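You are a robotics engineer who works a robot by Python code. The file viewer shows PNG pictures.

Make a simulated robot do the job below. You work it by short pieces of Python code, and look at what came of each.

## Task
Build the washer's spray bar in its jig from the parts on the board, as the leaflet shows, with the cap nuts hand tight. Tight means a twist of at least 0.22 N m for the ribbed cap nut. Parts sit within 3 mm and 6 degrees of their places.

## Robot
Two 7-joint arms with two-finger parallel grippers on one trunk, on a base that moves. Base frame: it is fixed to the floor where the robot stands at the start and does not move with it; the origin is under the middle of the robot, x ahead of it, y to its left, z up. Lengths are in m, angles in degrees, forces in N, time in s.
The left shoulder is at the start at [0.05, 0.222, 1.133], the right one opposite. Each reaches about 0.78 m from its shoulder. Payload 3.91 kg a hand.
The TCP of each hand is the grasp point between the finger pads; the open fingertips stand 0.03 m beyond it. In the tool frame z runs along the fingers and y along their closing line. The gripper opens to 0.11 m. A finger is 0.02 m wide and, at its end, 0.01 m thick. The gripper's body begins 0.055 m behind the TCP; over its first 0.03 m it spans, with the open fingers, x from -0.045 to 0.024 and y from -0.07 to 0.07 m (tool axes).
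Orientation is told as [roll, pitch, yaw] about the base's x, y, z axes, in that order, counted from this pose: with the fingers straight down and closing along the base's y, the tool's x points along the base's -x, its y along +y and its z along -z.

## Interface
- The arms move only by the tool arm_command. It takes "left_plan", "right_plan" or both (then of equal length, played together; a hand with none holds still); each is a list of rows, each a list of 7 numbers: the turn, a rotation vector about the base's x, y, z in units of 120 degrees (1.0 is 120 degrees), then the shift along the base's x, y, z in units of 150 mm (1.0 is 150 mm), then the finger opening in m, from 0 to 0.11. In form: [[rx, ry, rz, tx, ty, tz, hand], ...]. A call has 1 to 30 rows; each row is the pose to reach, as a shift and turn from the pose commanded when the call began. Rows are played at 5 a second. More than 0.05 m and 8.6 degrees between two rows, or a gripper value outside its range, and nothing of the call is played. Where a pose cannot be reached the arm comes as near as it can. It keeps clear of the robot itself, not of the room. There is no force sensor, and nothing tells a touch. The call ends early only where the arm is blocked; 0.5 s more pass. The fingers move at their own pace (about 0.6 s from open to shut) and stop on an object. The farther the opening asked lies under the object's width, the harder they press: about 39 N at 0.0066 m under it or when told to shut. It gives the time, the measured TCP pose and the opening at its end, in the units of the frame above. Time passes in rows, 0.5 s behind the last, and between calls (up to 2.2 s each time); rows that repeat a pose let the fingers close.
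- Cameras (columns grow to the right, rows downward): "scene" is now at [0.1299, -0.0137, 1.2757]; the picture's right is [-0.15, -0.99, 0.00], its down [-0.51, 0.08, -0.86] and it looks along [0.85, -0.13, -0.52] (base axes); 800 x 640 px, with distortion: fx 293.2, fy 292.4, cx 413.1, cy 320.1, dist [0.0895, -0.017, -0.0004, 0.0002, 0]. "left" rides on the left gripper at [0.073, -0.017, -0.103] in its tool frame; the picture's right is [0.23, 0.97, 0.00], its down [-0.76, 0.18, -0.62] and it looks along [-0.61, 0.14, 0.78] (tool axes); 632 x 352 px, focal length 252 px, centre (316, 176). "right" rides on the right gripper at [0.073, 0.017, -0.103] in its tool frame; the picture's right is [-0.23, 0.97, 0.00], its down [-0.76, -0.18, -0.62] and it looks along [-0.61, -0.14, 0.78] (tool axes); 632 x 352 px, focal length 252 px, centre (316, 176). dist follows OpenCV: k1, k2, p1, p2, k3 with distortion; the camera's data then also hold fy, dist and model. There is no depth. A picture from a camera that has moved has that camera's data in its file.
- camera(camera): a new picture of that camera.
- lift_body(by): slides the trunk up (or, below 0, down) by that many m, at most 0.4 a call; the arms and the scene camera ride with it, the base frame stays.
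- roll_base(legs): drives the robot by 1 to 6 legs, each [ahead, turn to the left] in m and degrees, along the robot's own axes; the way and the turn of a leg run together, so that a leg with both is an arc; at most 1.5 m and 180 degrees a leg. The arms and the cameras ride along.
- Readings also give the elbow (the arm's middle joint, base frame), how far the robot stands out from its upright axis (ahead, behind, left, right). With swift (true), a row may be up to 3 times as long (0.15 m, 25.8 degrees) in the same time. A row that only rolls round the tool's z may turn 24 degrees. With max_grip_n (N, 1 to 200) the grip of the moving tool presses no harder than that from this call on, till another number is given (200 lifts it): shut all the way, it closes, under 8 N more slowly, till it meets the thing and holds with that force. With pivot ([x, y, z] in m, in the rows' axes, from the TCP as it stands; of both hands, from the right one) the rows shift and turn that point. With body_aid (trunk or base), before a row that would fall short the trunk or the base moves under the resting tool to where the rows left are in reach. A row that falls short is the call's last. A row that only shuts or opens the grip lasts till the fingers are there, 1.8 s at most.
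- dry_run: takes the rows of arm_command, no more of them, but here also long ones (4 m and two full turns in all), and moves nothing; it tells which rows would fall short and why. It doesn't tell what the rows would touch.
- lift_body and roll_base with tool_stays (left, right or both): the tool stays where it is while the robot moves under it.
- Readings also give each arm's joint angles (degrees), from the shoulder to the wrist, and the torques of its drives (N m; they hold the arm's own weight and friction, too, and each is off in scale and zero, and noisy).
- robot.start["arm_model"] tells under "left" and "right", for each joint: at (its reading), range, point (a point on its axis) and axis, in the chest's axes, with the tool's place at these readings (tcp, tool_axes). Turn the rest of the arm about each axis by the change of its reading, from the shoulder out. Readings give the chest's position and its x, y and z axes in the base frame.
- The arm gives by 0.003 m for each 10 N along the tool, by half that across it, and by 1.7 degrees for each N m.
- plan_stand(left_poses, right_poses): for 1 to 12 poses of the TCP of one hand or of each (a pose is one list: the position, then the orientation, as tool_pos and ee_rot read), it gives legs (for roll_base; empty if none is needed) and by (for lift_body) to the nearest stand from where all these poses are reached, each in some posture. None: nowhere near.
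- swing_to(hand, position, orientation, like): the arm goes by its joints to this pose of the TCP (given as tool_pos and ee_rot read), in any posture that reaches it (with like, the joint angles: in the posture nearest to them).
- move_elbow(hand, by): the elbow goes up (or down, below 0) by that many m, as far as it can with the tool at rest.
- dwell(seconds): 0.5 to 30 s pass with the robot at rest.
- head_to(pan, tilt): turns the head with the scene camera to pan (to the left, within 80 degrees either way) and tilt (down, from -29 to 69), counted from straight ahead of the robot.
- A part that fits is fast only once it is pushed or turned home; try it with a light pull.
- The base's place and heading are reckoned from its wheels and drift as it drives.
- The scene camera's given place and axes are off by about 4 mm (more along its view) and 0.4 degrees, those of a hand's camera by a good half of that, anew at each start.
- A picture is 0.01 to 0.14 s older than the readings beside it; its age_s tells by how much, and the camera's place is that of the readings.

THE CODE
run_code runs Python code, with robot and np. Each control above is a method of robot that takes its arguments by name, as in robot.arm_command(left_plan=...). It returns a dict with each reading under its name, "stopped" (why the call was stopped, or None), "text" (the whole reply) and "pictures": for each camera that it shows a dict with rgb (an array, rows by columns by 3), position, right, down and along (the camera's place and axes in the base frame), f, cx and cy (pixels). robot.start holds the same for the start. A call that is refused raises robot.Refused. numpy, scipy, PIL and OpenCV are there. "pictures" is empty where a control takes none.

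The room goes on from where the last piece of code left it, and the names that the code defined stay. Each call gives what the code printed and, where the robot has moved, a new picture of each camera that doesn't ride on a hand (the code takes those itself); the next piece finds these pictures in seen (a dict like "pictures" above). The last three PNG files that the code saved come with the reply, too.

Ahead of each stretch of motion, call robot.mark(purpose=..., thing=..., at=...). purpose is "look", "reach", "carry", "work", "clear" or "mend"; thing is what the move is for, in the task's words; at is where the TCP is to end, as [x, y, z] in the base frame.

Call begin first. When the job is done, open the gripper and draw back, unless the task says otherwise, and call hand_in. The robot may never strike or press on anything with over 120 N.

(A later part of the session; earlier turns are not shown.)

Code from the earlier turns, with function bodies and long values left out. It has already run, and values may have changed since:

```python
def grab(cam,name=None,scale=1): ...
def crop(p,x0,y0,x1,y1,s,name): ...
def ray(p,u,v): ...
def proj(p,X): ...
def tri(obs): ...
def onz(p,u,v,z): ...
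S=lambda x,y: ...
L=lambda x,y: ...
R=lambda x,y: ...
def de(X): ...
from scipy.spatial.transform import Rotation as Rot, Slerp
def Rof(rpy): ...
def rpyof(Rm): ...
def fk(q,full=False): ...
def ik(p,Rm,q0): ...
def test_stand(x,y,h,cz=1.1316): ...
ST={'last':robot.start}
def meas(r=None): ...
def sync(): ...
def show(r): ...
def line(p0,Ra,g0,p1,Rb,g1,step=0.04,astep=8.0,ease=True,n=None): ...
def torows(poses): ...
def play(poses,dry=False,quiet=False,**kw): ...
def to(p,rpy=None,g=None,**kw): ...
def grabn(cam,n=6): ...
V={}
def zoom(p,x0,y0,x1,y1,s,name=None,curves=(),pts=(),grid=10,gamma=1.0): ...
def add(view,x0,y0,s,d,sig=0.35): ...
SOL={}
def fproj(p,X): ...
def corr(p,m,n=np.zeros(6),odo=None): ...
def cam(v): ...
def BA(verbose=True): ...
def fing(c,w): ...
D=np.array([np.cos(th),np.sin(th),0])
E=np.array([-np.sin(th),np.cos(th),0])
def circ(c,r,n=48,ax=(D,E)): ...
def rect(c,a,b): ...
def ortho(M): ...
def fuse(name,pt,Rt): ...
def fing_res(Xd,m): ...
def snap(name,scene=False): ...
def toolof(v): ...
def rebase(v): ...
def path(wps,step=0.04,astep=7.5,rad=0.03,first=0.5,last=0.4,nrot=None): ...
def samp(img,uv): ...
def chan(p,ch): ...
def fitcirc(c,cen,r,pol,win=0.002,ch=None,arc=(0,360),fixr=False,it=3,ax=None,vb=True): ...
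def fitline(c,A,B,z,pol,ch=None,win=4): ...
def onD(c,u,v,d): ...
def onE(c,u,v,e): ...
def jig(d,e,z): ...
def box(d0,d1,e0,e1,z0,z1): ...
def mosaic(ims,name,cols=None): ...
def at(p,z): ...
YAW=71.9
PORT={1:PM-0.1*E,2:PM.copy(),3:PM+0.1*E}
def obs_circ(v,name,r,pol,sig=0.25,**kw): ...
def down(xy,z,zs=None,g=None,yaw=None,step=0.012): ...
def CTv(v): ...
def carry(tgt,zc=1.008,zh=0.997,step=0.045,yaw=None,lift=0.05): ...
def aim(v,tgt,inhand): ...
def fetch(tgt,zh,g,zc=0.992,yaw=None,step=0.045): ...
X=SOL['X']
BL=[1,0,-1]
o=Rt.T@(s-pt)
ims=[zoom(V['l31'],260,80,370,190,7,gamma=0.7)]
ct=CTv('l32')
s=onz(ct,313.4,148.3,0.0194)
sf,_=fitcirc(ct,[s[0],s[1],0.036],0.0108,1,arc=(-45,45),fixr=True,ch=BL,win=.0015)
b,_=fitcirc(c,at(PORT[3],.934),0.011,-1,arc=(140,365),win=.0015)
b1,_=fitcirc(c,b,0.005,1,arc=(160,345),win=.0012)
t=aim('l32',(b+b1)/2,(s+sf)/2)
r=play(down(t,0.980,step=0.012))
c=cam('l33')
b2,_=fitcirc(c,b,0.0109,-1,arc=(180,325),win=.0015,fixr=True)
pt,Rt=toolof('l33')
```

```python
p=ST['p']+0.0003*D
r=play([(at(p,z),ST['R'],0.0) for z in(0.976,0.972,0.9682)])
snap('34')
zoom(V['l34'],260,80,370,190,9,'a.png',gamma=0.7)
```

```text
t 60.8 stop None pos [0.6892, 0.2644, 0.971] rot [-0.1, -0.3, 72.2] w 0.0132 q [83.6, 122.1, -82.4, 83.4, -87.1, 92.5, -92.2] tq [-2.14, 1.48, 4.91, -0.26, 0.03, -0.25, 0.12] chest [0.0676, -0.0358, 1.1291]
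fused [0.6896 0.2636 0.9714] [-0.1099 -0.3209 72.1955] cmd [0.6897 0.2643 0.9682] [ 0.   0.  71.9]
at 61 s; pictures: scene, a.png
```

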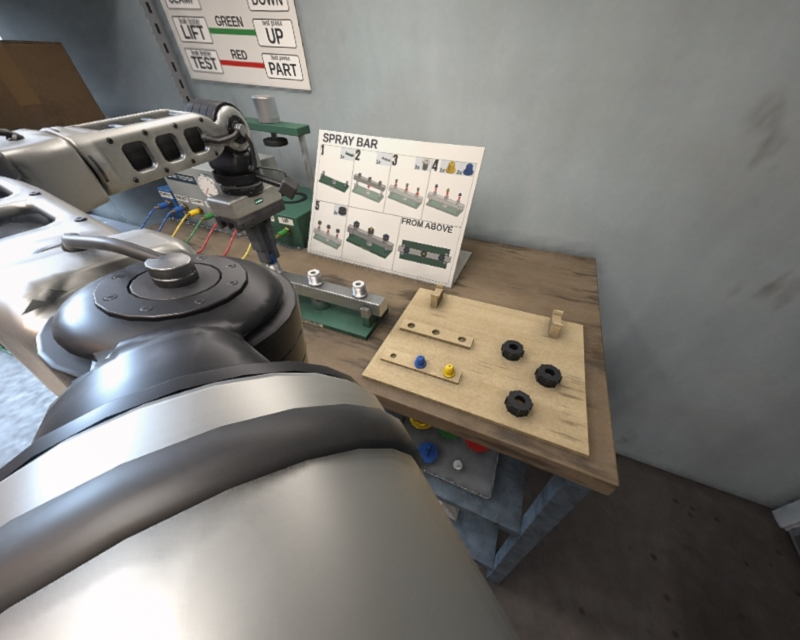

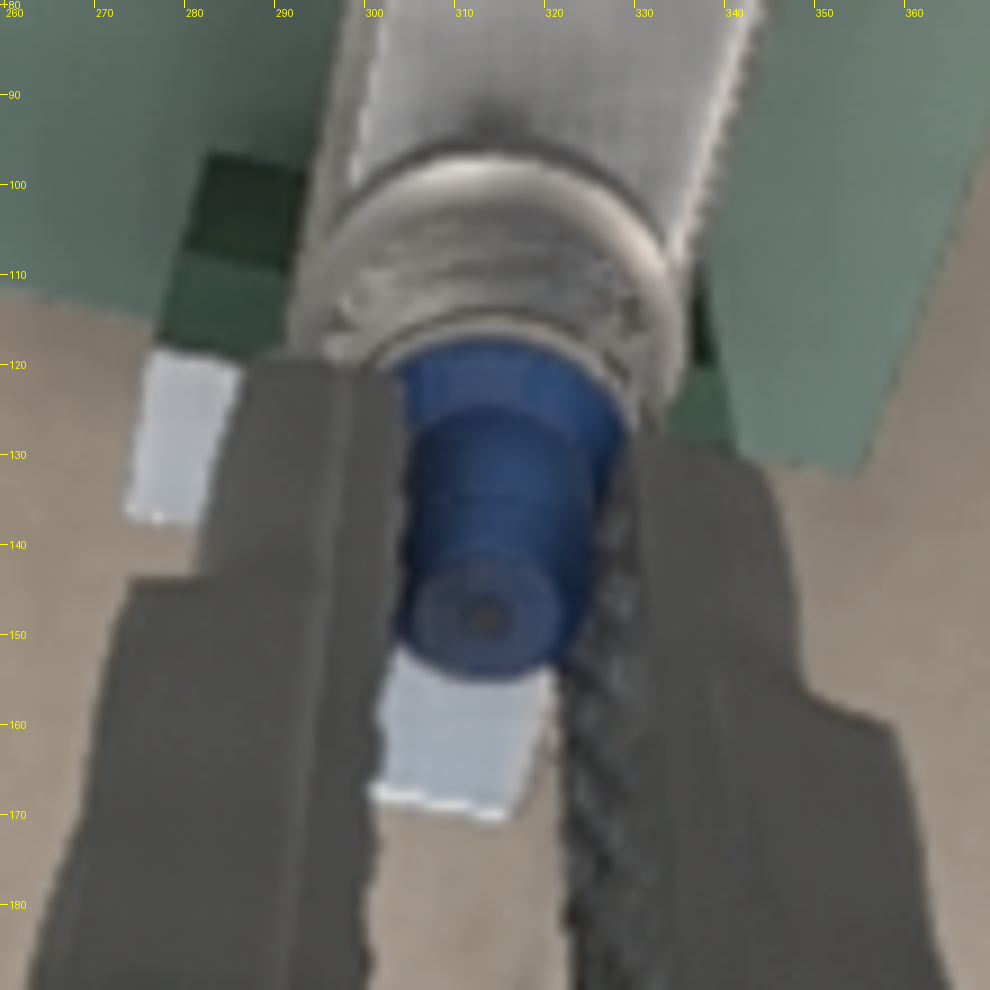

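```python
robot.mark(purpose="clear",thing="blue nozzle",at=at(PORT[3],1.0).round(4).tolist())
p=ST['p']+[0,0,0.0025]
r=play([(p,ST['R'],0.0),(p,ST['R'],0.033)])
snap('35')
ims=[zoom(V['l35'],260,80,370,190,7,gamma=0.7)]
robot.mark(purpose="reach",thing="yellow nozzle",at=at(X['yel'],0.892).round(4).tolist())
P=fetch(X['yel'],0.918,0.033,zc=1.002);print(len(P));r=play(P)
snap('36',True)
c=cam('l36');y=X['yel']
ims.append(zoom(V['l36'],260,80,370,190,7,gamma=0.9,curves=[fproj(c,m) for m in[circ(y,.005),circ(at(y,.8545),.0108)]]))
mosaic(ims,'a.png')
```

```text
t 61.4 stop None pos [0.6895, 0.2642, 0.9709] rot [0.5, -0.1, 72.2] w 0.0334 q [83.3, 121.8, -82.2, 83.0, -86.8, 93.0, -92.3] tq [-1.68, 3.14, 6.99, -0.5, -0.05, -0.06, 0.09] chest [0.0677, -0.0351, 1.1282]
fused [0.6899 0.264  0.9705] [ 0.4751 -0.0825 72.1696] cmd [0.6897 0.2643 0.9707] [ 0.   0.  71.9]
12
t 64.3 stop None pos [0.4936, -0.1017, 0.9197] rot [0.3, -0.2, 72.3] w 0.0334 q [69.4, 82.7, -73.7, 133.4, -94.4, 88.8, -3.4] tq [3.61, 3.83, 5.98, 0.38, 0.06, -0.07, 0.09] chest [0.068, -0.0352, 1.1322]
fused [ 0.4941 -0.1017  0.9193] [ 0.2867 -0.1667 72.2543] cmd [ 0.4932 -0.1011  0.918 ] [ 0.   0.  71.9]
at 64 s; pictures: scene, a.png
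```

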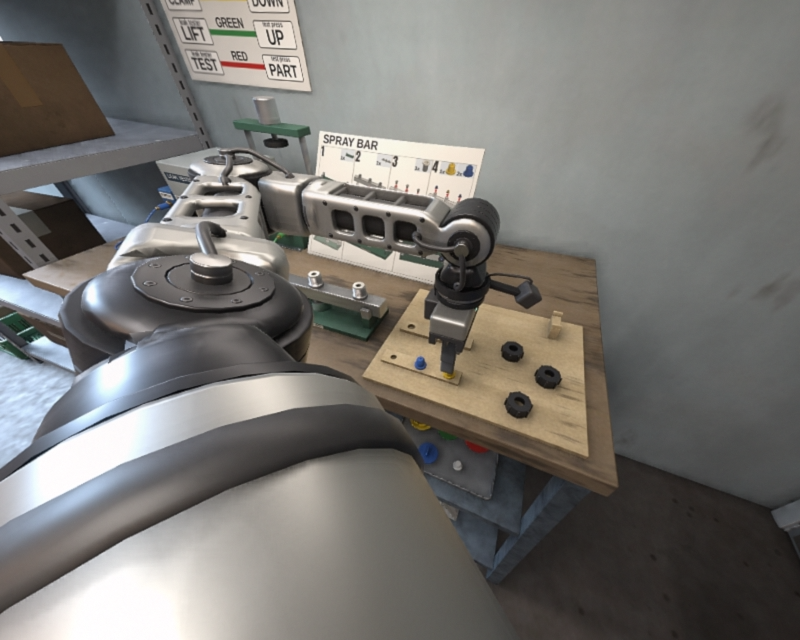

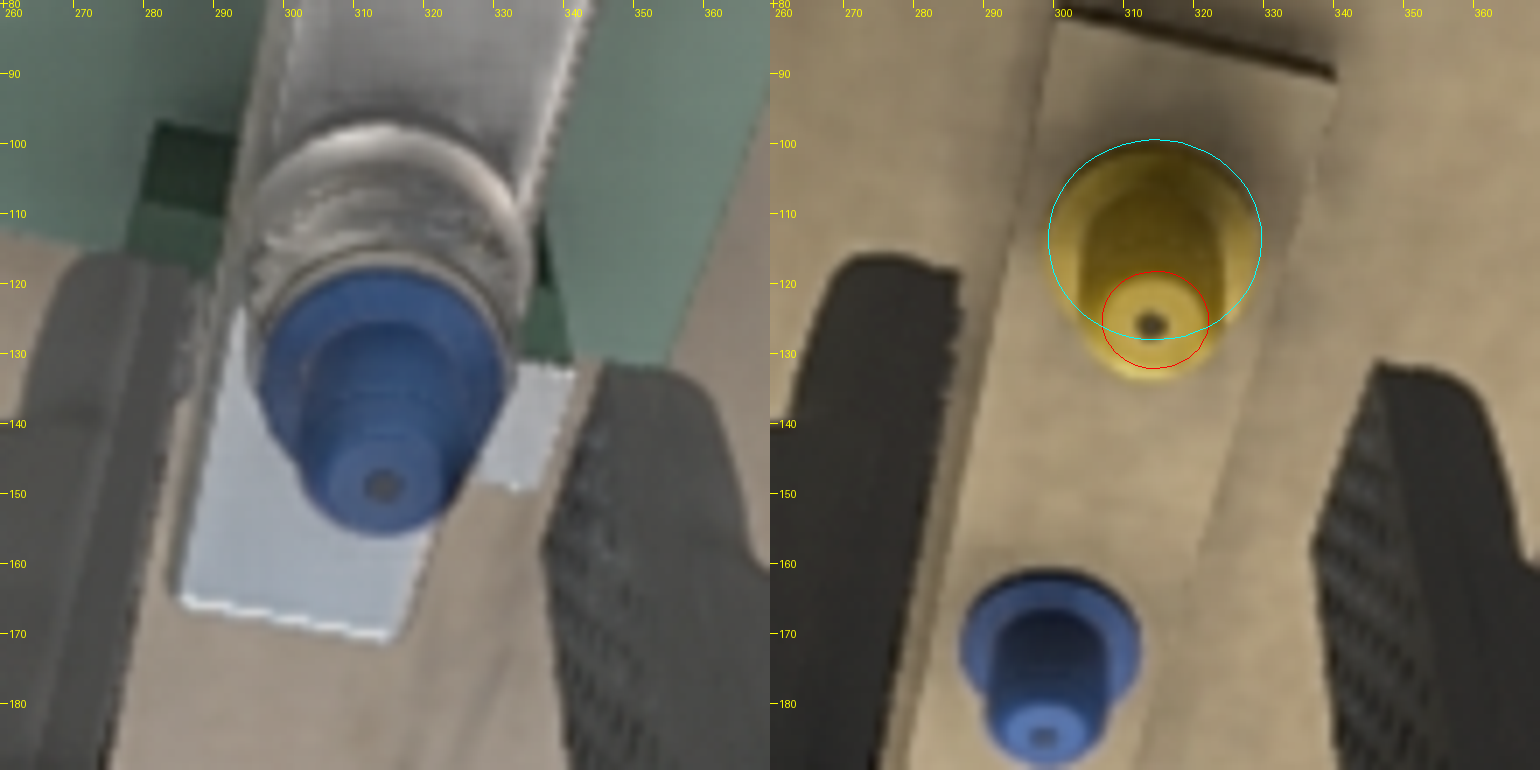

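```python
def dot(v,u0,v0,rad=3.2):
    a=V[v]['rgb'].astype(float);a=a[...,2] if a[int(v0)+4,int(u0),2]>a[int(v0)+4,int(u0),0] else a[...,0]
    for i in range(4):
        yy,xx=np.mgrid[int(v0)-6:int(v0)+8,int(u0)-6:int(u0)+8];d=np.hypot(xx-u0,yy-v0);b=a[yy,xx]
        bg=np.median(b[(d>rad)&(d<rad+1.3)]);w=np.clip(bg-b,0,None)*(d<=rad+.5);w=np.clip(w-0.2*w.max(),0,None)
        u0,v0=(w*xx).sum()/w.sum(),(w*yy).sum()/w.sum()
    return u0,v0
u,v=dot('l36',314,126);a=onz(cam('l36'),u,v,X['yel'][2]);print(u,v,a)
rebase('l36')
r=play(down(a,0.8912))
snap('37')
u,v=dot('l37',313.5,148);pt,Rt=toolof('l37');zt=pt[2]-0.8712;o=onz(CTv('l37'),u,v,zt);print(u,v,'in tool',o)
ims=[zoom(V['l37'],260,80,370,190,4.7,gamma=0.8,pts=[(u,v)])]
if abs(o[1])<0.001 and abs(o[0])<0.0015:
    r=play([(ST['p'],ST['R'],0.0)],max_grip_n=15)
    snap('38');ims.append(zoom(V['l38'],260,80,370,190,4.7,gamma=0.8))
    if 0.011<r['left_grip_width']<0.016:
        robot.mark(purpose="carry",thing="yellow nozzle",at=at(PORT[2],0.970).round(4).tolist())
        P=carry(PORT[2],zc=1.006,zh=0.994,lift=0.06);print(len(P));r=play(P)
        snap('39',True);c=cam('l39')
        ims.append(zoom(V['l39'],260,80,370,190,4.7,gamma=0.8,curves=[fproj(c,circ(at(PORT[2],.934),rr)) for rr in(.005,.011)]))
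mosaic(ims,'a.png')
```

```text
314.0133634868421 126.08840460526316 [ 0.4937 -0.1006  0.8713]
t 65.5 stop None pos [0.4931, -0.0994, 0.8907] rot [-0.1, 0.2, 71.8] w 0.0334 q [65.4, 82.6, -76.4, 133.1, -99.7, 84.1, -3.5] tq [3.59, 3.57, 5.76, 0.26, -0.08, 0.05, 0.16] chest [0.0681, -0.0353, 1.1322]
fused [ 0.494  -0.1005  0.8902] [-0.0973  0.2348 71.8771] cmd [ 0.4937 -0.1006  0.8912] [ 0.   0.  71.9]
313.7782783588093 147.80273531777956 in tool [0.0006 0.0002 0.019 ]
t 67.1 stop None pos [0.4931, -0.0994, 0.8907] rot [-0.1, 0.2, 71.8] w 0.0134 q [65.4, 82.6, -76.4, 133.1, -99.8, 84.1, -3.5] tq [3.41, 4.2, 5.65, 0.58, -0.06, 0.0, 0.11] chest [0.0681, -0.0353, 1.1322]
fused [ 0.494  -0.1005  0.8901] [-0.096   0.2353 71.8814] cmd [ 0.4937 -0.1006  0.8912] [ 0.   0.  71.9]
11
t 69.7 stop None pos [0.6585, 0.1709, 0.9928] rot [-0.1, 0.2, 71.8] w 0.0134 q [85.2, 120.7, -78.1, 101.3, -85.9, 96.9, -72.9] tq [-1.07, 0.98, 7.12, -0.22, -0.08, -0.08, 0.17] chest [0.0685, -0.0353, 1.1301]
fused [0.6588 0.1705 0.9928] [-0.1232  0.2466 71.8426] cmd [0.6587 0.1688 0.994 ] [ 0.   0.  71.9]
at 70 s; pictures: scene, a.png
```

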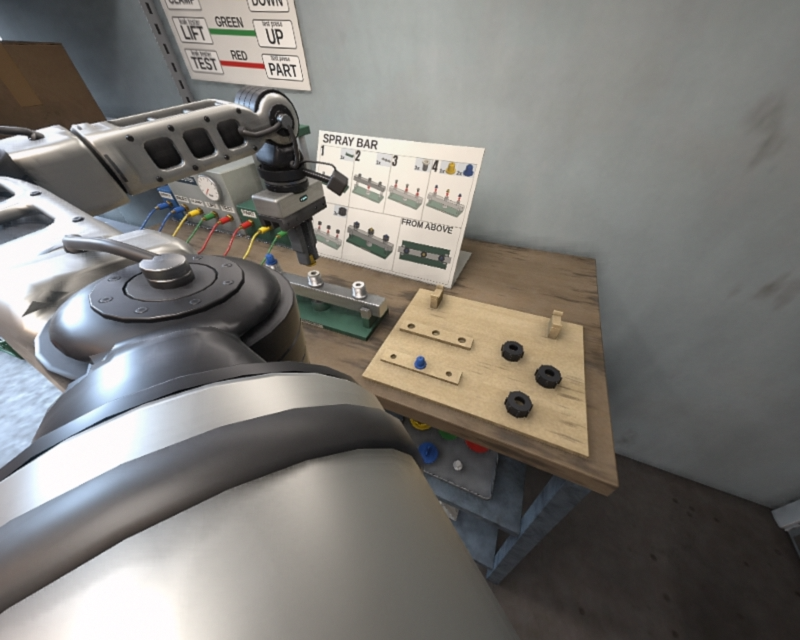

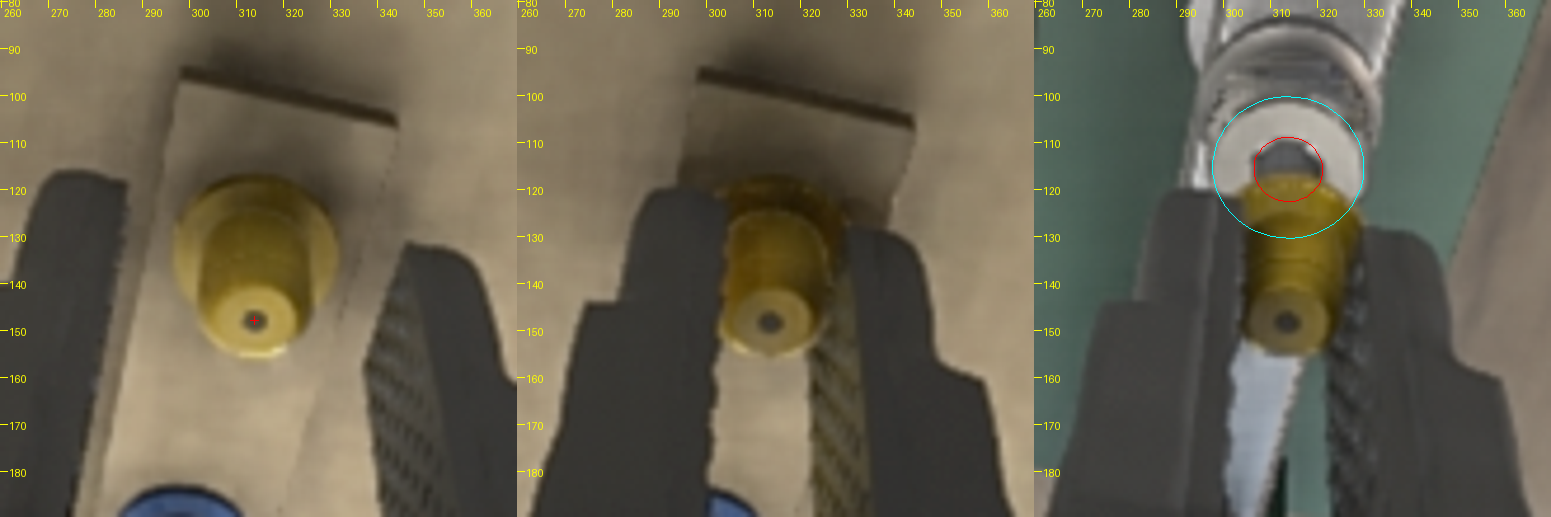

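```python
def set_nozzle(v,k,zt,nm):
    u,w=dot(v,313.5,148.2);s=onz(CTv(v),u,w,zt);print('top in hand',s)
    c=cam(v);b,_=fitcirc(c,at(PORT[k],.934),0.011,-1,arc=(150,355),win=.002);b,_=fitcirc(c,b,0.01095,-1,arc=(150,355),win=.0015,fixr=True)
    print('shift',(b-PORT[k])@D,(b-PORT[k])@E)
    assert np.linalg.norm((b-PORT[k])[:2])<0.0025
    t=aim(v,b,s)
    P=[(at(t,z),Rof([0,0,YAW]),0.0) for z in(0.989,0.983,0.978,0.974,0.971,0.9685)]
    r=play(P);snap(nm);return b
b=set_nozzle('l39',2,0.019,'40')
zoom(V['l40'],260,80,370,190,9,'a.png',gamma=0.7)
```

```text
top in hand [ 0.0003 -0.0001  0.019 ]
circ [0.659  0.1697 0.934 ] r 10.91 n 70 mad 0.09 uv [313.2788 116.9898]
circ [0.6591 0.1697 0.934 ] r 10.95 n 70 mad 0.09 uv [313.2792 117.0533]
shift 8.344061567887388e-05 0.0009533910860254796
t 71.1 stop None pos [0.6587, 0.1691, 0.9717] rot [-0.2, 0.2, 71.8] w 0.0134 q [84.8, 121.1, -82.1, 102.1, -86.5, 92.6, -72.8] tq [-1.61, 1.9, 4.91, -0.58, 0.07, -0.1, 0.08] chest [0.0681, -0.0354, 1.1302]
fused [0.6593 0.1692 0.9714] [-0.233   0.1559 71.7858] cmd [0.659  0.1701 0.9685] [ 0.   0.  71.9]
at 71 s; pictures: scene, a.png
```

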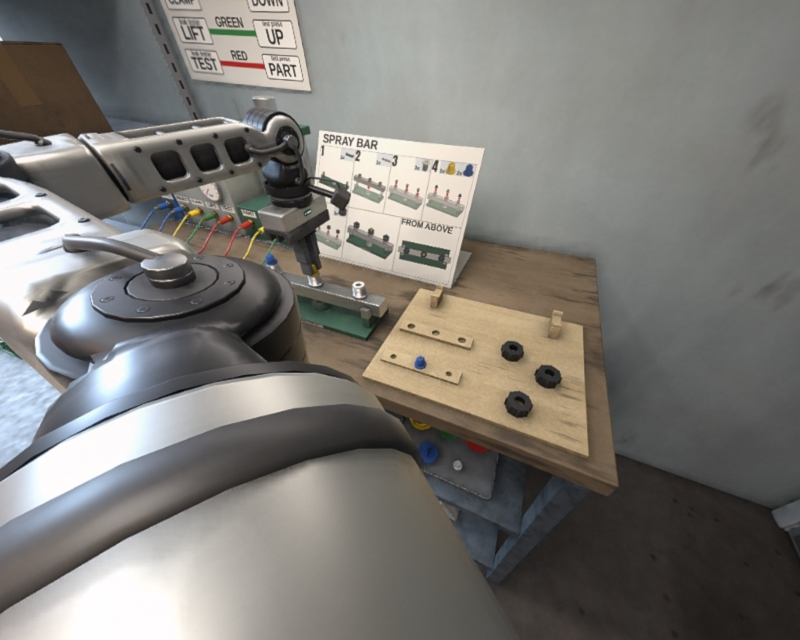

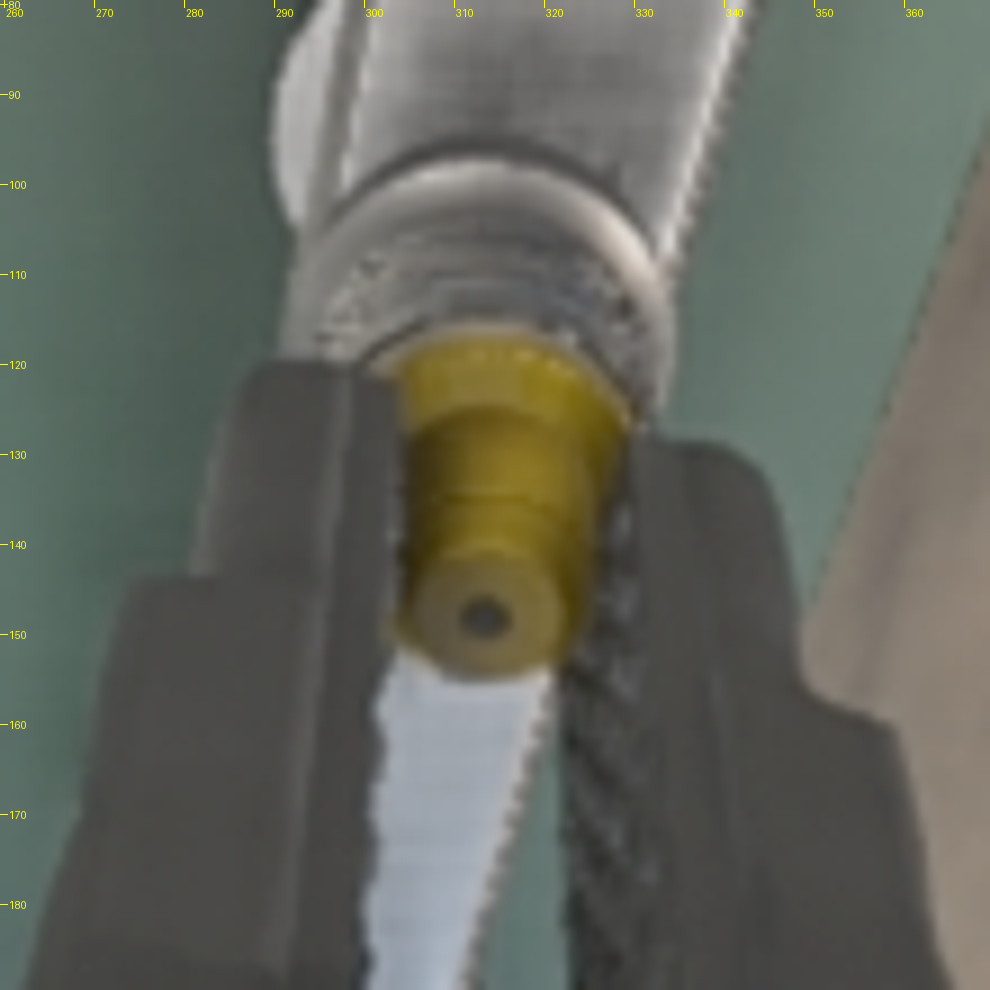

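```python
robot.mark(purpose="clear",thing="yellow nozzle",at=at(PORT[2],1.0).round(4).tolist())
p=ST['p']+[0,0,0.0025]
r=play([(p,ST['R'],0.0),(p,ST['R'],0.033)])
snap('41')
ims=[zoom(V['l41'],260,80,370,190,7,gamma=0.7)]
robot.mark(purpose="reach",thing="blue nozzle",at=at(X['blue1'],0.891).round(4).tolist())
P=fetch(X['blue1'],0.918,0.033,zc=1.002);print(len(P));r=play(P)
snap('42',True)
c=cam('l42');y=X['blue1']
ims.append(zoom(V['l42'],260,80,370,190,7,gamma=0.7,curves=[fproj(c,m) for m in[circ(y,.005),circ(at(y,.8545),.0108)]]))
mosaic(ims,'a.png')
```

```text
t 71.8 stop None pos [0.6586, 0.169, 0.9715] rot [-0.1, 0.2, 71.8] w 0.0332 q [84.7, 121.1, -82.0, 102.2, -86.5, 92.6, -72.8] tq [-0.62, 2.47, 7.42, -0.66, -0.02, 0.01, 0.2] chest [0.0684, -0.0353, 1.13]
fused [0.6592 0.1692 0.9712] [-0.151   0.1556 71.7802] cmd [0.659  0.1701 0.971 ] [ 0.   0.  71.9]
9
t 74.2 stop None pos [0.5097, -0.0526, 0.9173] rot [0.0, -0.1, 71.9] w 0.0332 q [74.0, 94.9, -80.3, 136.1, -93.6, 84.9, -12.6] tq [2.56, 3.69, 6.12, 0.1, 0.07, -0.01, 0.02] chest [0.0674, -0.0352, 1.1322]
fused [ 0.5093 -0.0539  0.9178] [ 0.0245 -0.1258 71.8696] cmd [ 0.5092 -0.0518  0.918 ] [ 0.   0.  71.9]
at 74 s; pictures: scene, a.png
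```

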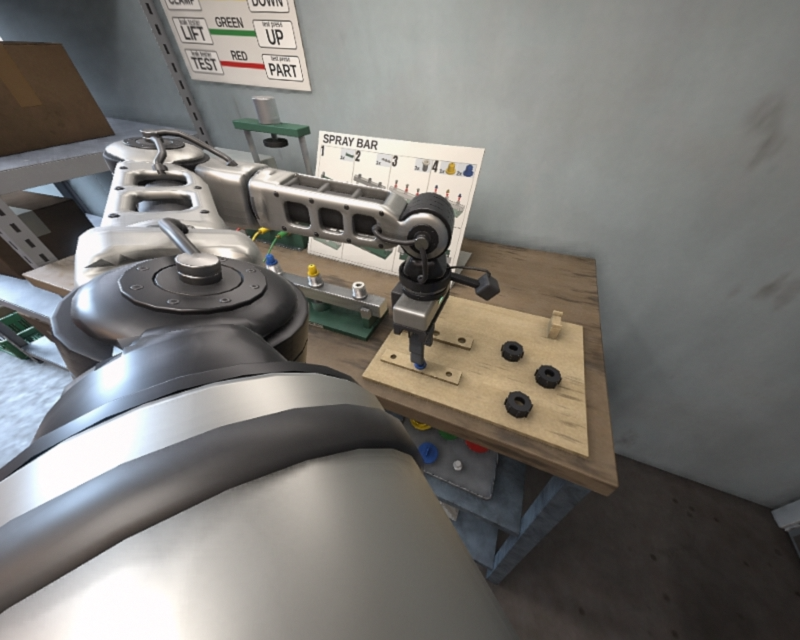

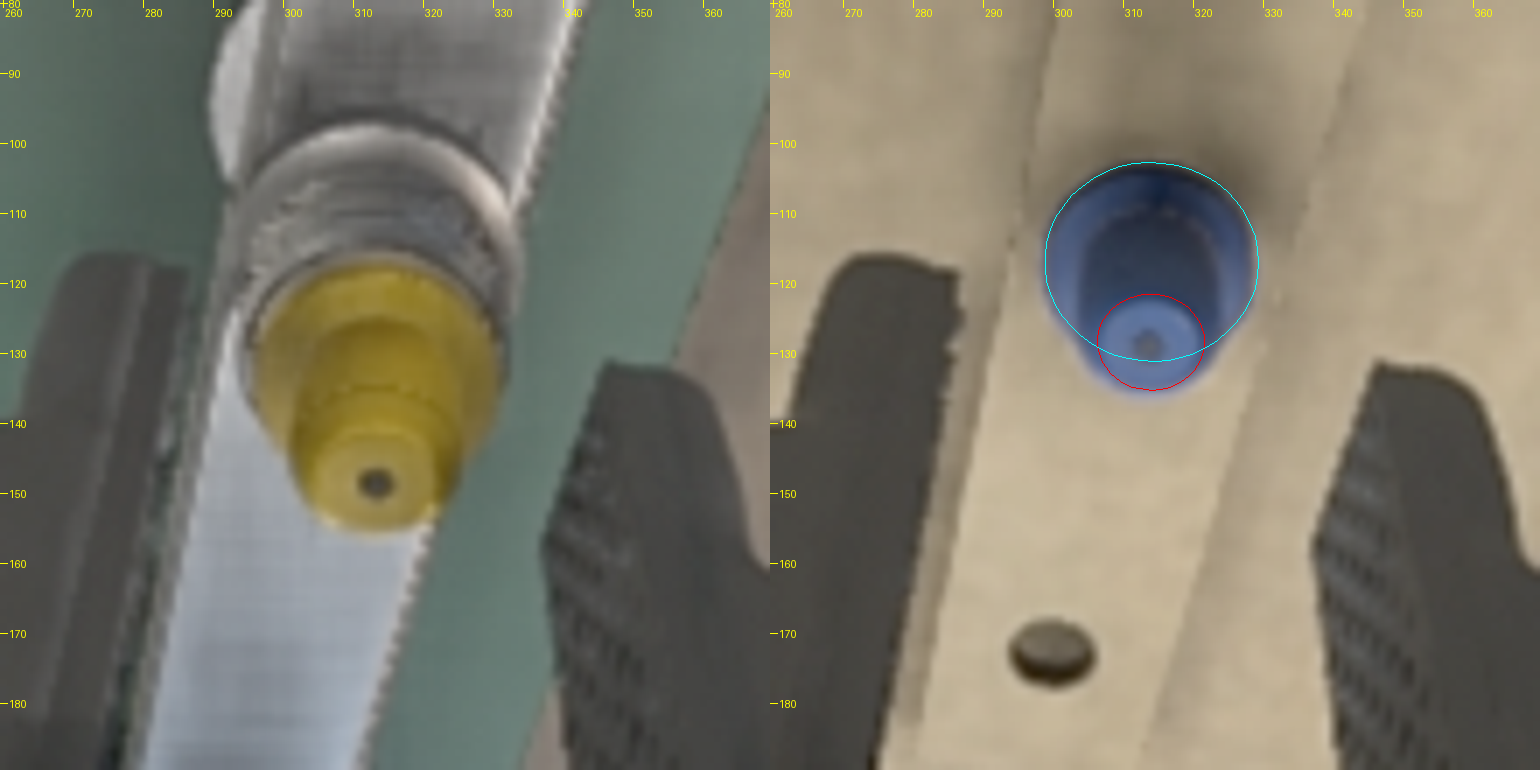

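```python
u,v=dot('l42',313.6,128.8);a=onz(cam('l42'),u,v,0.8712);print(u,v,a)
rebase('l42')
r=play(down(a,0.8912))
snap('43')
u,v=dot('l43',313.5,148);pt,Rt=toolof('l43');zt=pt[2]-0.8712;o=onz(CTv('l43'),u,v,zt);print(u,v,'in tool',o)
ims=[zoom(V['l43'],260,80,370,190,4.7,gamma=0.7,pts=[(u,v)])]
if abs(o[1])<0.001 and abs(o[0])<0.0015:
    r=play([(ST['p'],ST['R'],0.0)],max_grip_n=15)
    snap('44');ims.append(zoom(V['l44'],260,80,370,190,4.7,gamma=0.7))
    if 0.011<r['left_grip_width']<0.016:
        robot.mark(purpose="carry",thing="blue nozzle",at=at(PORT[1],0.970).round(4).tolist())
        P=carry(PORT[1],zc=1.006,zh=0.994,lift=0.06,step=0.04);print(len(P));r=play(P)
        snap('45',True);c=cam('l45')
        ims.append(zoom(V['l45'],260,80,370,190,4.7,gamma=0.7,curves=[fproj(c,circ(at(PORT[1],.934),rr)) for rr in(.005,.011)]))
mosaic(ims,'a.png')
```

```text
313.5018518518518 128.99148148148146 [ 0.5096 -0.0516  0.8712]
t 75.2 stop None pos [0.5101, -0.0516, 0.892] rot [0.0, -0.2, 71.9] w 0.0332 q [70.5, 94.6, -83.4, 135.5, -98.2, 80.1, -12.4] tq [2.03, 3.72, 5.38, 0.21, -0.08, -0.04, 0.12] chest [0.0675, -0.0352, 1.1322]
fused [ 0.5095 -0.0517  0.8916] [-0.006  -0.1969 71.8055] cmd [ 0.5096 -0.0516  0.8912] [ 0.   0.  71.9]
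313.0295902883156 146.1669195751138 in tool [ 0.0007 -0.0003  0.0204]
t 76.9 stop None pos [0.5101, -0.0517, 0.8921] rot [0.0, -0.1, 71.9] w 0.0133 q [70.5, 94.6, -83.4, 135.5, -98.2, 80.1, -12.4] tq [2.05, 4.03, 5.8, 0.13, -0.01, 0.03, 0.09] chest [0.0675, -0.0352, 1.1322]
fused [ 0.5095 -0.0518  0.8916] [-0.0147 -0.143  71.8069] cmd [ 0.5096 -0.0516  0.8912] [ 0.   0.  71.9]
8
t 79.0 stop None pos [0.6274, 0.0757, 0.9942] rot [-0.2, 0.0, 71.8] w 0.0132 q [81.7, 113.3, -73.3, 113.5, -83.5, 96.7, -53.1] tq [0.57, 1.96, 6.65, -0.74, -0.07, -0.13, 0.15] chest [0.0678, -0.0348, 1.1282]
fused [0.6274 0.0758 0.9946] [-0.1885 -0.0076 71.7442] cmd [0.6278 0.074  0.994 ] [ 0.   0.  71.9]
at 79 s; pictures: scene, a.png
```

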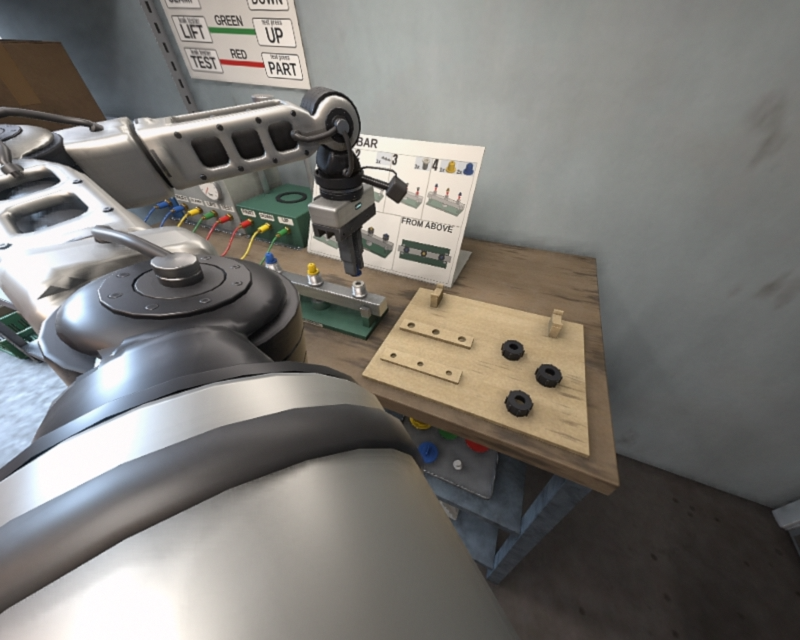

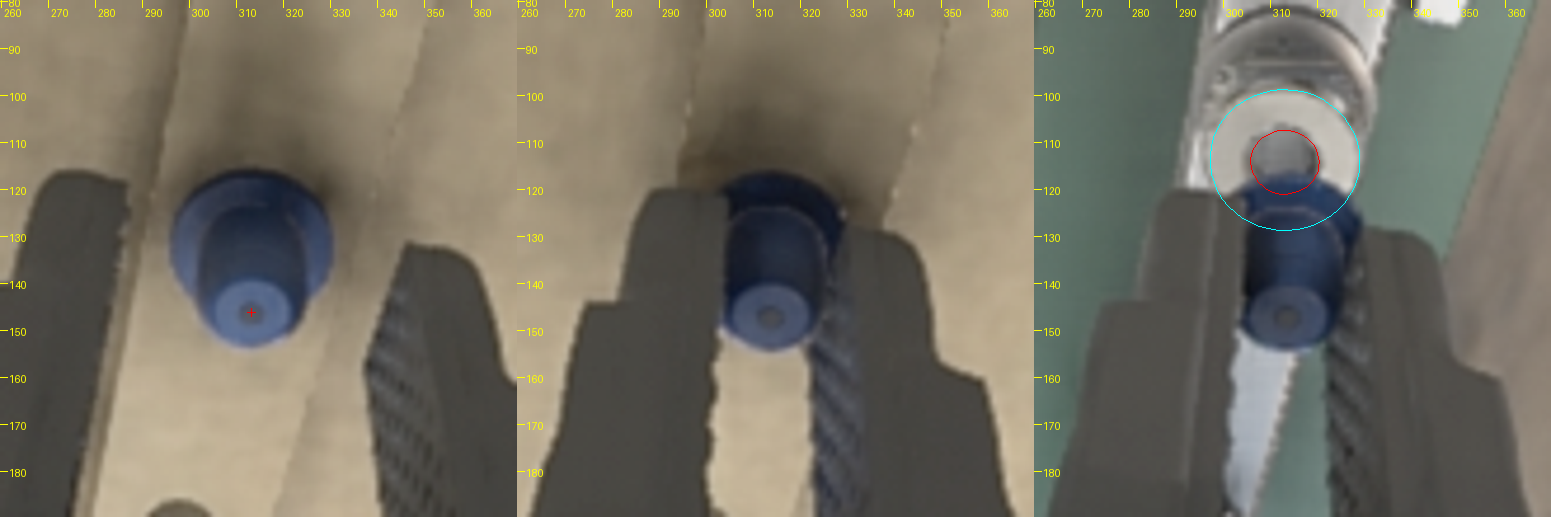

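```python
b=set_nozzle('l45',1,0.0204,'46')
zoom(V['l46'],260,80,370,190,9,'a.png',gamma=0.7)
```

```text
top in hand [ 0.0004 -0.0003  0.0204]
circ [0.6283 0.0742 0.934 ] r 11.13 n 70 mad 0.16 uv [312.3047 114.6405]
circ [0.6282 0.0741 0.934 ] r 10.95 n 72 mad 0.17 uv [312.4203 114.4279]
shift 0.0003615785401410252 0.0002061555906065728
t 80.5 stop None pos [0.627, 0.0741, 0.9728] rot [-0.2, -0.1, 72.2] w 0.0132 q [82.4, 113.2, -78.4, 114.0, -85.5, 92.9, -52.6] tq [-0.61, 2.25, 3.61, -0.15, 0.12, -0.27, 0.02] chest [0.0685, -0.0358, 1.1287]
fused [0.6277 0.074  0.9726] [-0.1528 -0.0852 72.1026] cmd [0.6281 0.0746 0.9685] [ 0.   0.  71.9]
at 81 s; pictures: scene, a.png
```

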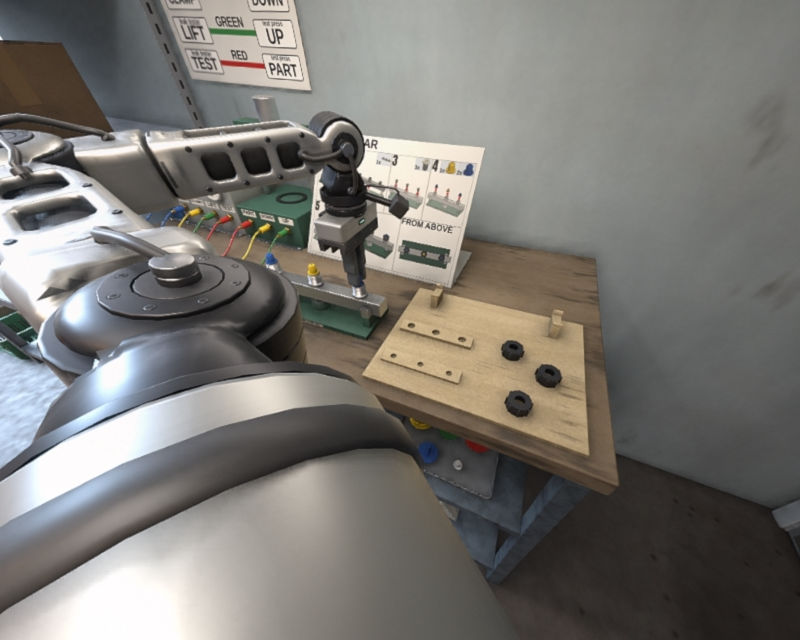

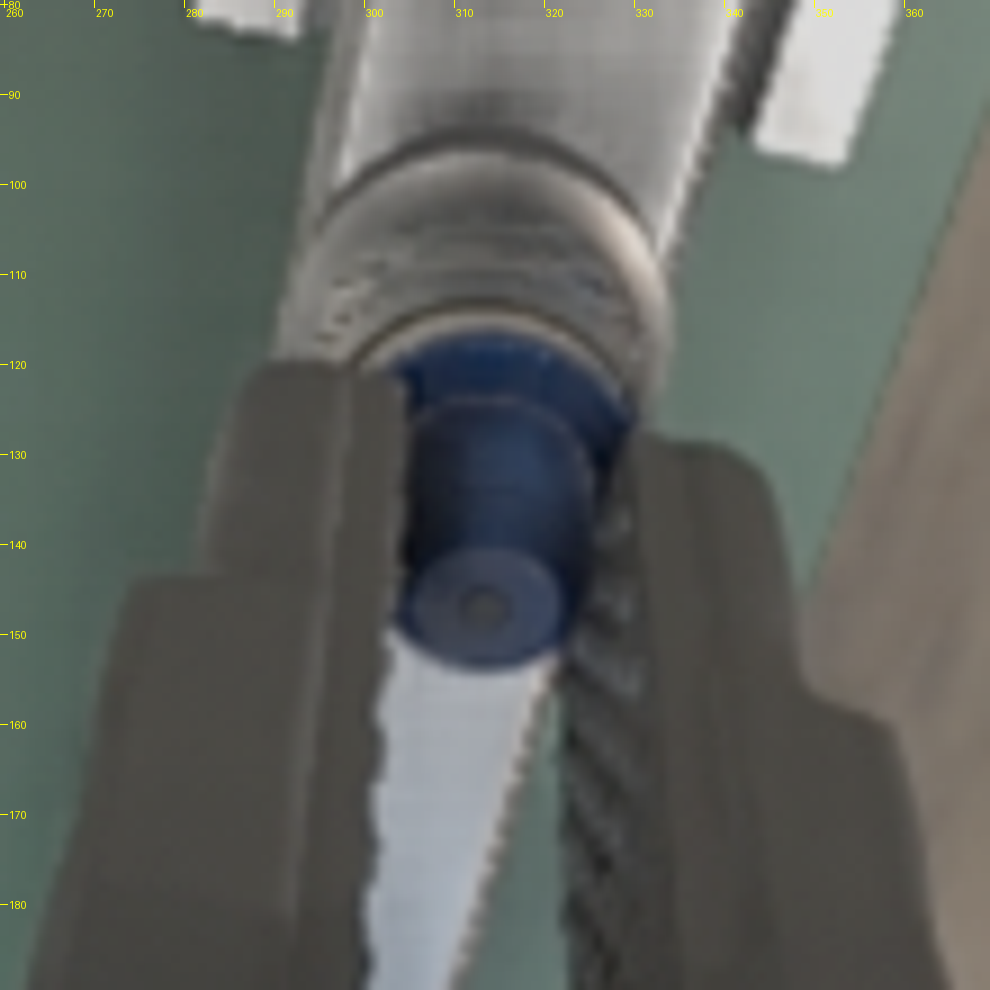

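```python
robot.mark(purpose="clear",thing="blue nozzle",at=at(PORT[1],1.0).round(4).tolist())
p=ST['p']+[0,0,0.0035]
r=play([(p,ST['R'],0.0),(p,ST['R'],0.036)])
snap('47',True)
def ribs(v,cen,pts,x0,y0,s,z=0.8655):
    c=cam(v);Q=np.array([onz(c,x0+(x+.5)/s-.5,y0+(y+.5)/s-.5,z) for x,y in pts])-cen
    a=np.arctan2(Q[:,1],Q[:,0]);ph=np.degrees(np.angle(np.exp(8j*a).sum()))/8%45
    print(np.round(np.degrees(a)%45,1),np.round(np.hypot(Q[:,0],Q[:,1])*1000,1),'phase',ph);return ph
RIB={}
RIB['nut3']=ribs('l10',X['nut3'],[(687,64),(761,141),(764,244),(701,317),(613,323),(538,262),(524,158),(584,73)],140,0,4)
RIB['nut1']=ribs('l10',X['nut1'],[(1474,76),(1544,131),(1523,236),(1432,322),(1338,344),(1279,296),(1289,203),(1371,106)],140,0,4)
mosaic([zoom(V['l47'],260,80,370,190,7,gamma=0.7),zoom(V['l23'],150,60,260,170,7,gamma=0.6,pts=[fproj(cam('l23'),X['nut2'])[0]])],'a.png')
# may a shifting row roll by more than 8.6 degrees?
try:
    print(robot.dry_run(left_plan=[[0,0,20/120,0,0,0.2,0.036],[0,0,40/120,0,-0.1,0.3,0.036]])['text'])
except robot.Refused as e: print(e)
```

```text
t 81.5 stop None pos [0.6282, 0.0748, 0.9725] rot [0.3, 0.1, 72.1] w 0.0365 q [82.3, 113.0, -78.3, 113.7, -85.3, 93.1, -52.7] tq [0.38, 1.47, 6.81, -0.64, 0.0, -0.1, 0.08] chest [0.068, -0.0359, 1.1293]
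fused [0.6287 0.0742 0.9723] [ 0.2984  0.0655 72.0664] cmd [0.6281 0.0746 0.972 ] [ 0.   0.  71.9]
[20.5 21.2 22.5 21.4 21.5 21.3 21.3 21.1] [18.2 18.3 18.2 18.  18.  18.4 18.1 17.9] phase 21.361266905374215
[35.4 33.6 33.1 30.6 31.6 31.9 33.4 32.6] [17.9 18.3 18.4 18.1 18.4 18.2 17.9 18. ] phase 32.75785641066194
every row is in reach
at 82 s; pictures: scene, a.png
```

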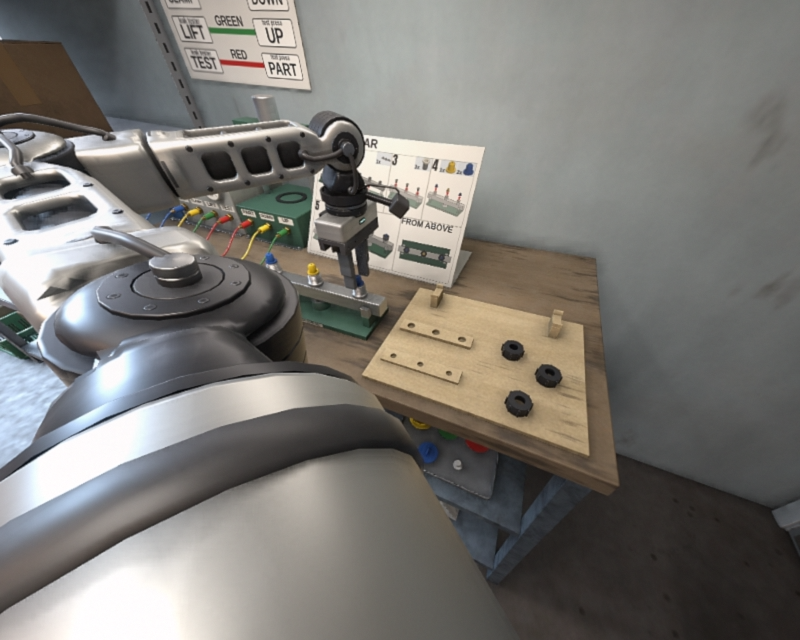

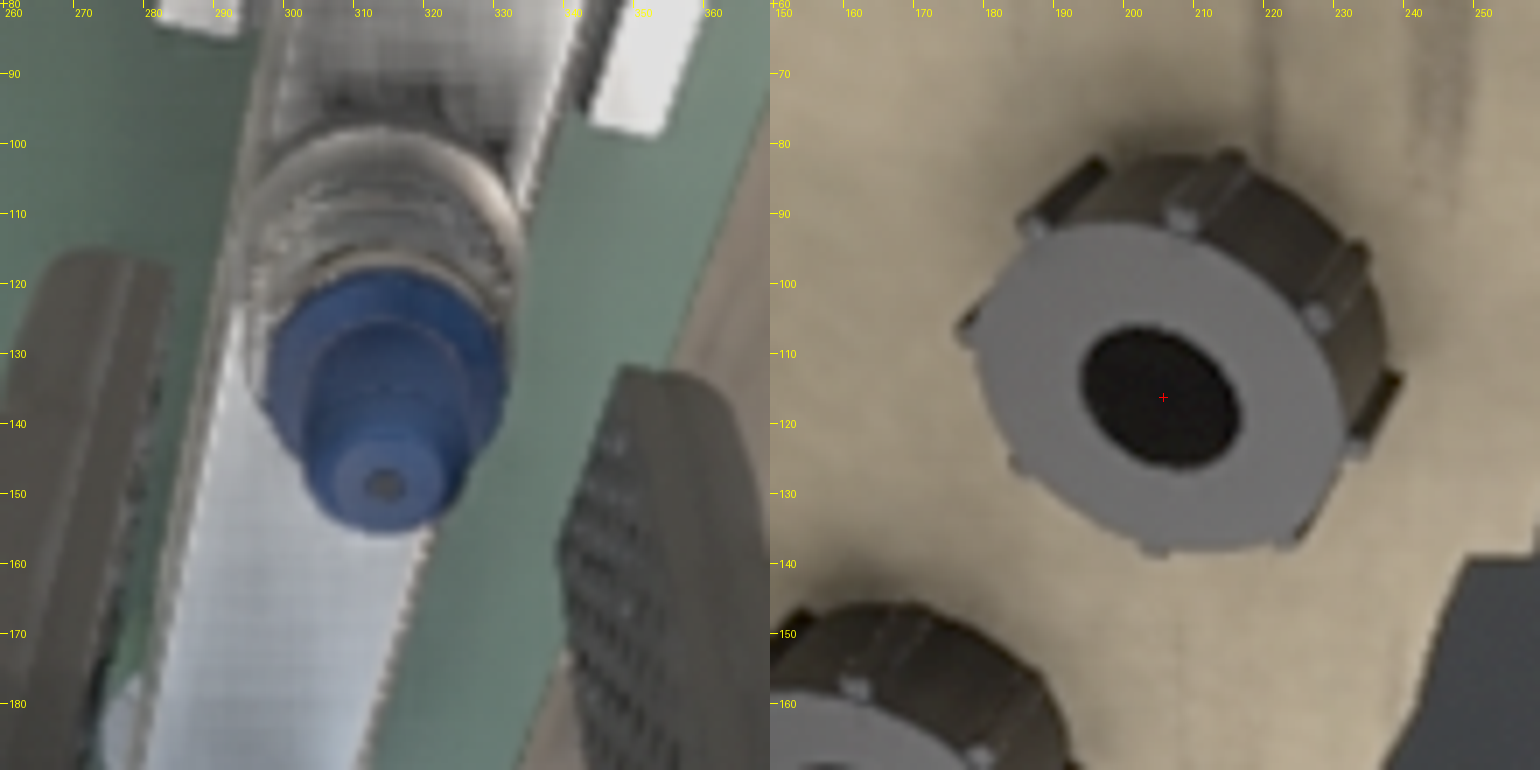

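```python
RIB['nut2']=ribs('l23',X['nut2'],[(266,224),(413,218),(547,318),(588,450),(518,546),(385,552),(248,463),(197,337)],150,60,7)
_torows=torows
def torows(poses):
    rows=[];prev=np.zeros(3)
    for p,Rm,g in poses:
        rv=np.degrees(Rot.from_matrix(Rm@ST['R'].T).as_rotvec());n=np.linalg.norm(rv)
        if n>1e-6:
            c=[rv*(1+360*k/n) for k in(-1,0,1)];rv=min(c,key=lambda a:np.linalg.norm(a-prev))
        prev=rv
        rows.append([*(rv/120),*((np.array(p)-ST['p'])/0.15),float(np.clip(g,0,0.11))])
    return [[float(x) for x in r] for r in rows]
def ypath(pts,y0,y1,g=None,step=0.042,astep=8.3,rad=0.025):
    """rounded path through pts while the upright tool turns from y0 to y1"""
    dense=path([(q,None,None) for q in pts],step=0.0005,rad=rad,first=1,last=1);Q=np.array([ST['p']]+[d[0] for d in dense])
    s=np.r_[0,np.cumsum(np.linalg.norm(np.diff(Q,axis=0),axis=1))]
    N=int(np.ceil(max(s[-1]/step+1.5,abs(y1-y0)/astep+1)))
    for N in range(N,N+6):
        w=np.ones(N);w[0]=.35;w[-1]=.3;w[1]=.8;w[-2]=.75
        if s[-1]/w.sum()<=step*1.08: break
    k=np.cumsum(w)/w.sum();wy=np.ones(N);wy[0]=wy[-1]=.5;ky=np.cumsum(wy)/wy.sum()
    g0=ST['g'];g1=g0 if g is None else g
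    return [(np.array([np.interp(a*s[-1],s,Q[:,i]) for i in range(3)]),Rof([0,0,y0+(y1-y0)*b]),g0+(g1-g0)*min(1,a*1.5)) for a,b in zip(k,ky)]
yp=RIB['nut3']+22.5+135;t=X['nut3'];p=ST['p']
P=ypath([at(p,1.0),at(p+(t-p)*0.3,0.995),at(t,0.945),at(t,0.915)],YAW,yp,g=0.052);print(len(P),yp)
rr=robot.dry_run(left_plan=torows(P));print(rr['text'])
if 'every row' in rr['text']:
    robot.mark(purpose="reach",thing="cap nut",at=at(t,0.884).round(4).tolist())
    r=play(P);snap('48',True)
    c=cam('l48');a,_=fitcirc(c,X['nut3'],0.0075,1)
    zoom(V['l48'],230,50,400,220,7,'a.png',gamma=0.7,curves=[fproj(c,circ(X['nut3'],rr)) for rr in(.0075,.017)])
```

```text
[19.9 21.1 20.8 21.3 20.7 21.8 19.3 22.3] [18.1 18.1 17.8 18.2 18.5 18.4 18.3 18.3] phase 20.907070870037085
14 178.8612669053742
every row is in reach
t 84.9 stop None pos [0.5517, -0.2158, 0.9163] rot [0.1, 0.0, 179.2] w 0.0524 q [76.8, 60.5, -78.1, 105.7, -96.1, 92.1, 97.6] tq [6.75, 2.76, 7.41, 0.1, 0.01, 0.19, 0.06] chest [0.0692, -0.0352, 1.1303]
fused [ 0.5517 -0.2165  0.9158] [  0.0322  -0.004  179.1329] cmd [ 0.5508 -0.2157  0.915 ] [  0.       0.     178.8613]
circ [ 0.5505 -0.2162  0.8665] r 7.67 n 72 mad 0.05 uv [312.6294 125.5874]
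at 85 s; pictures: scene, a.png
```

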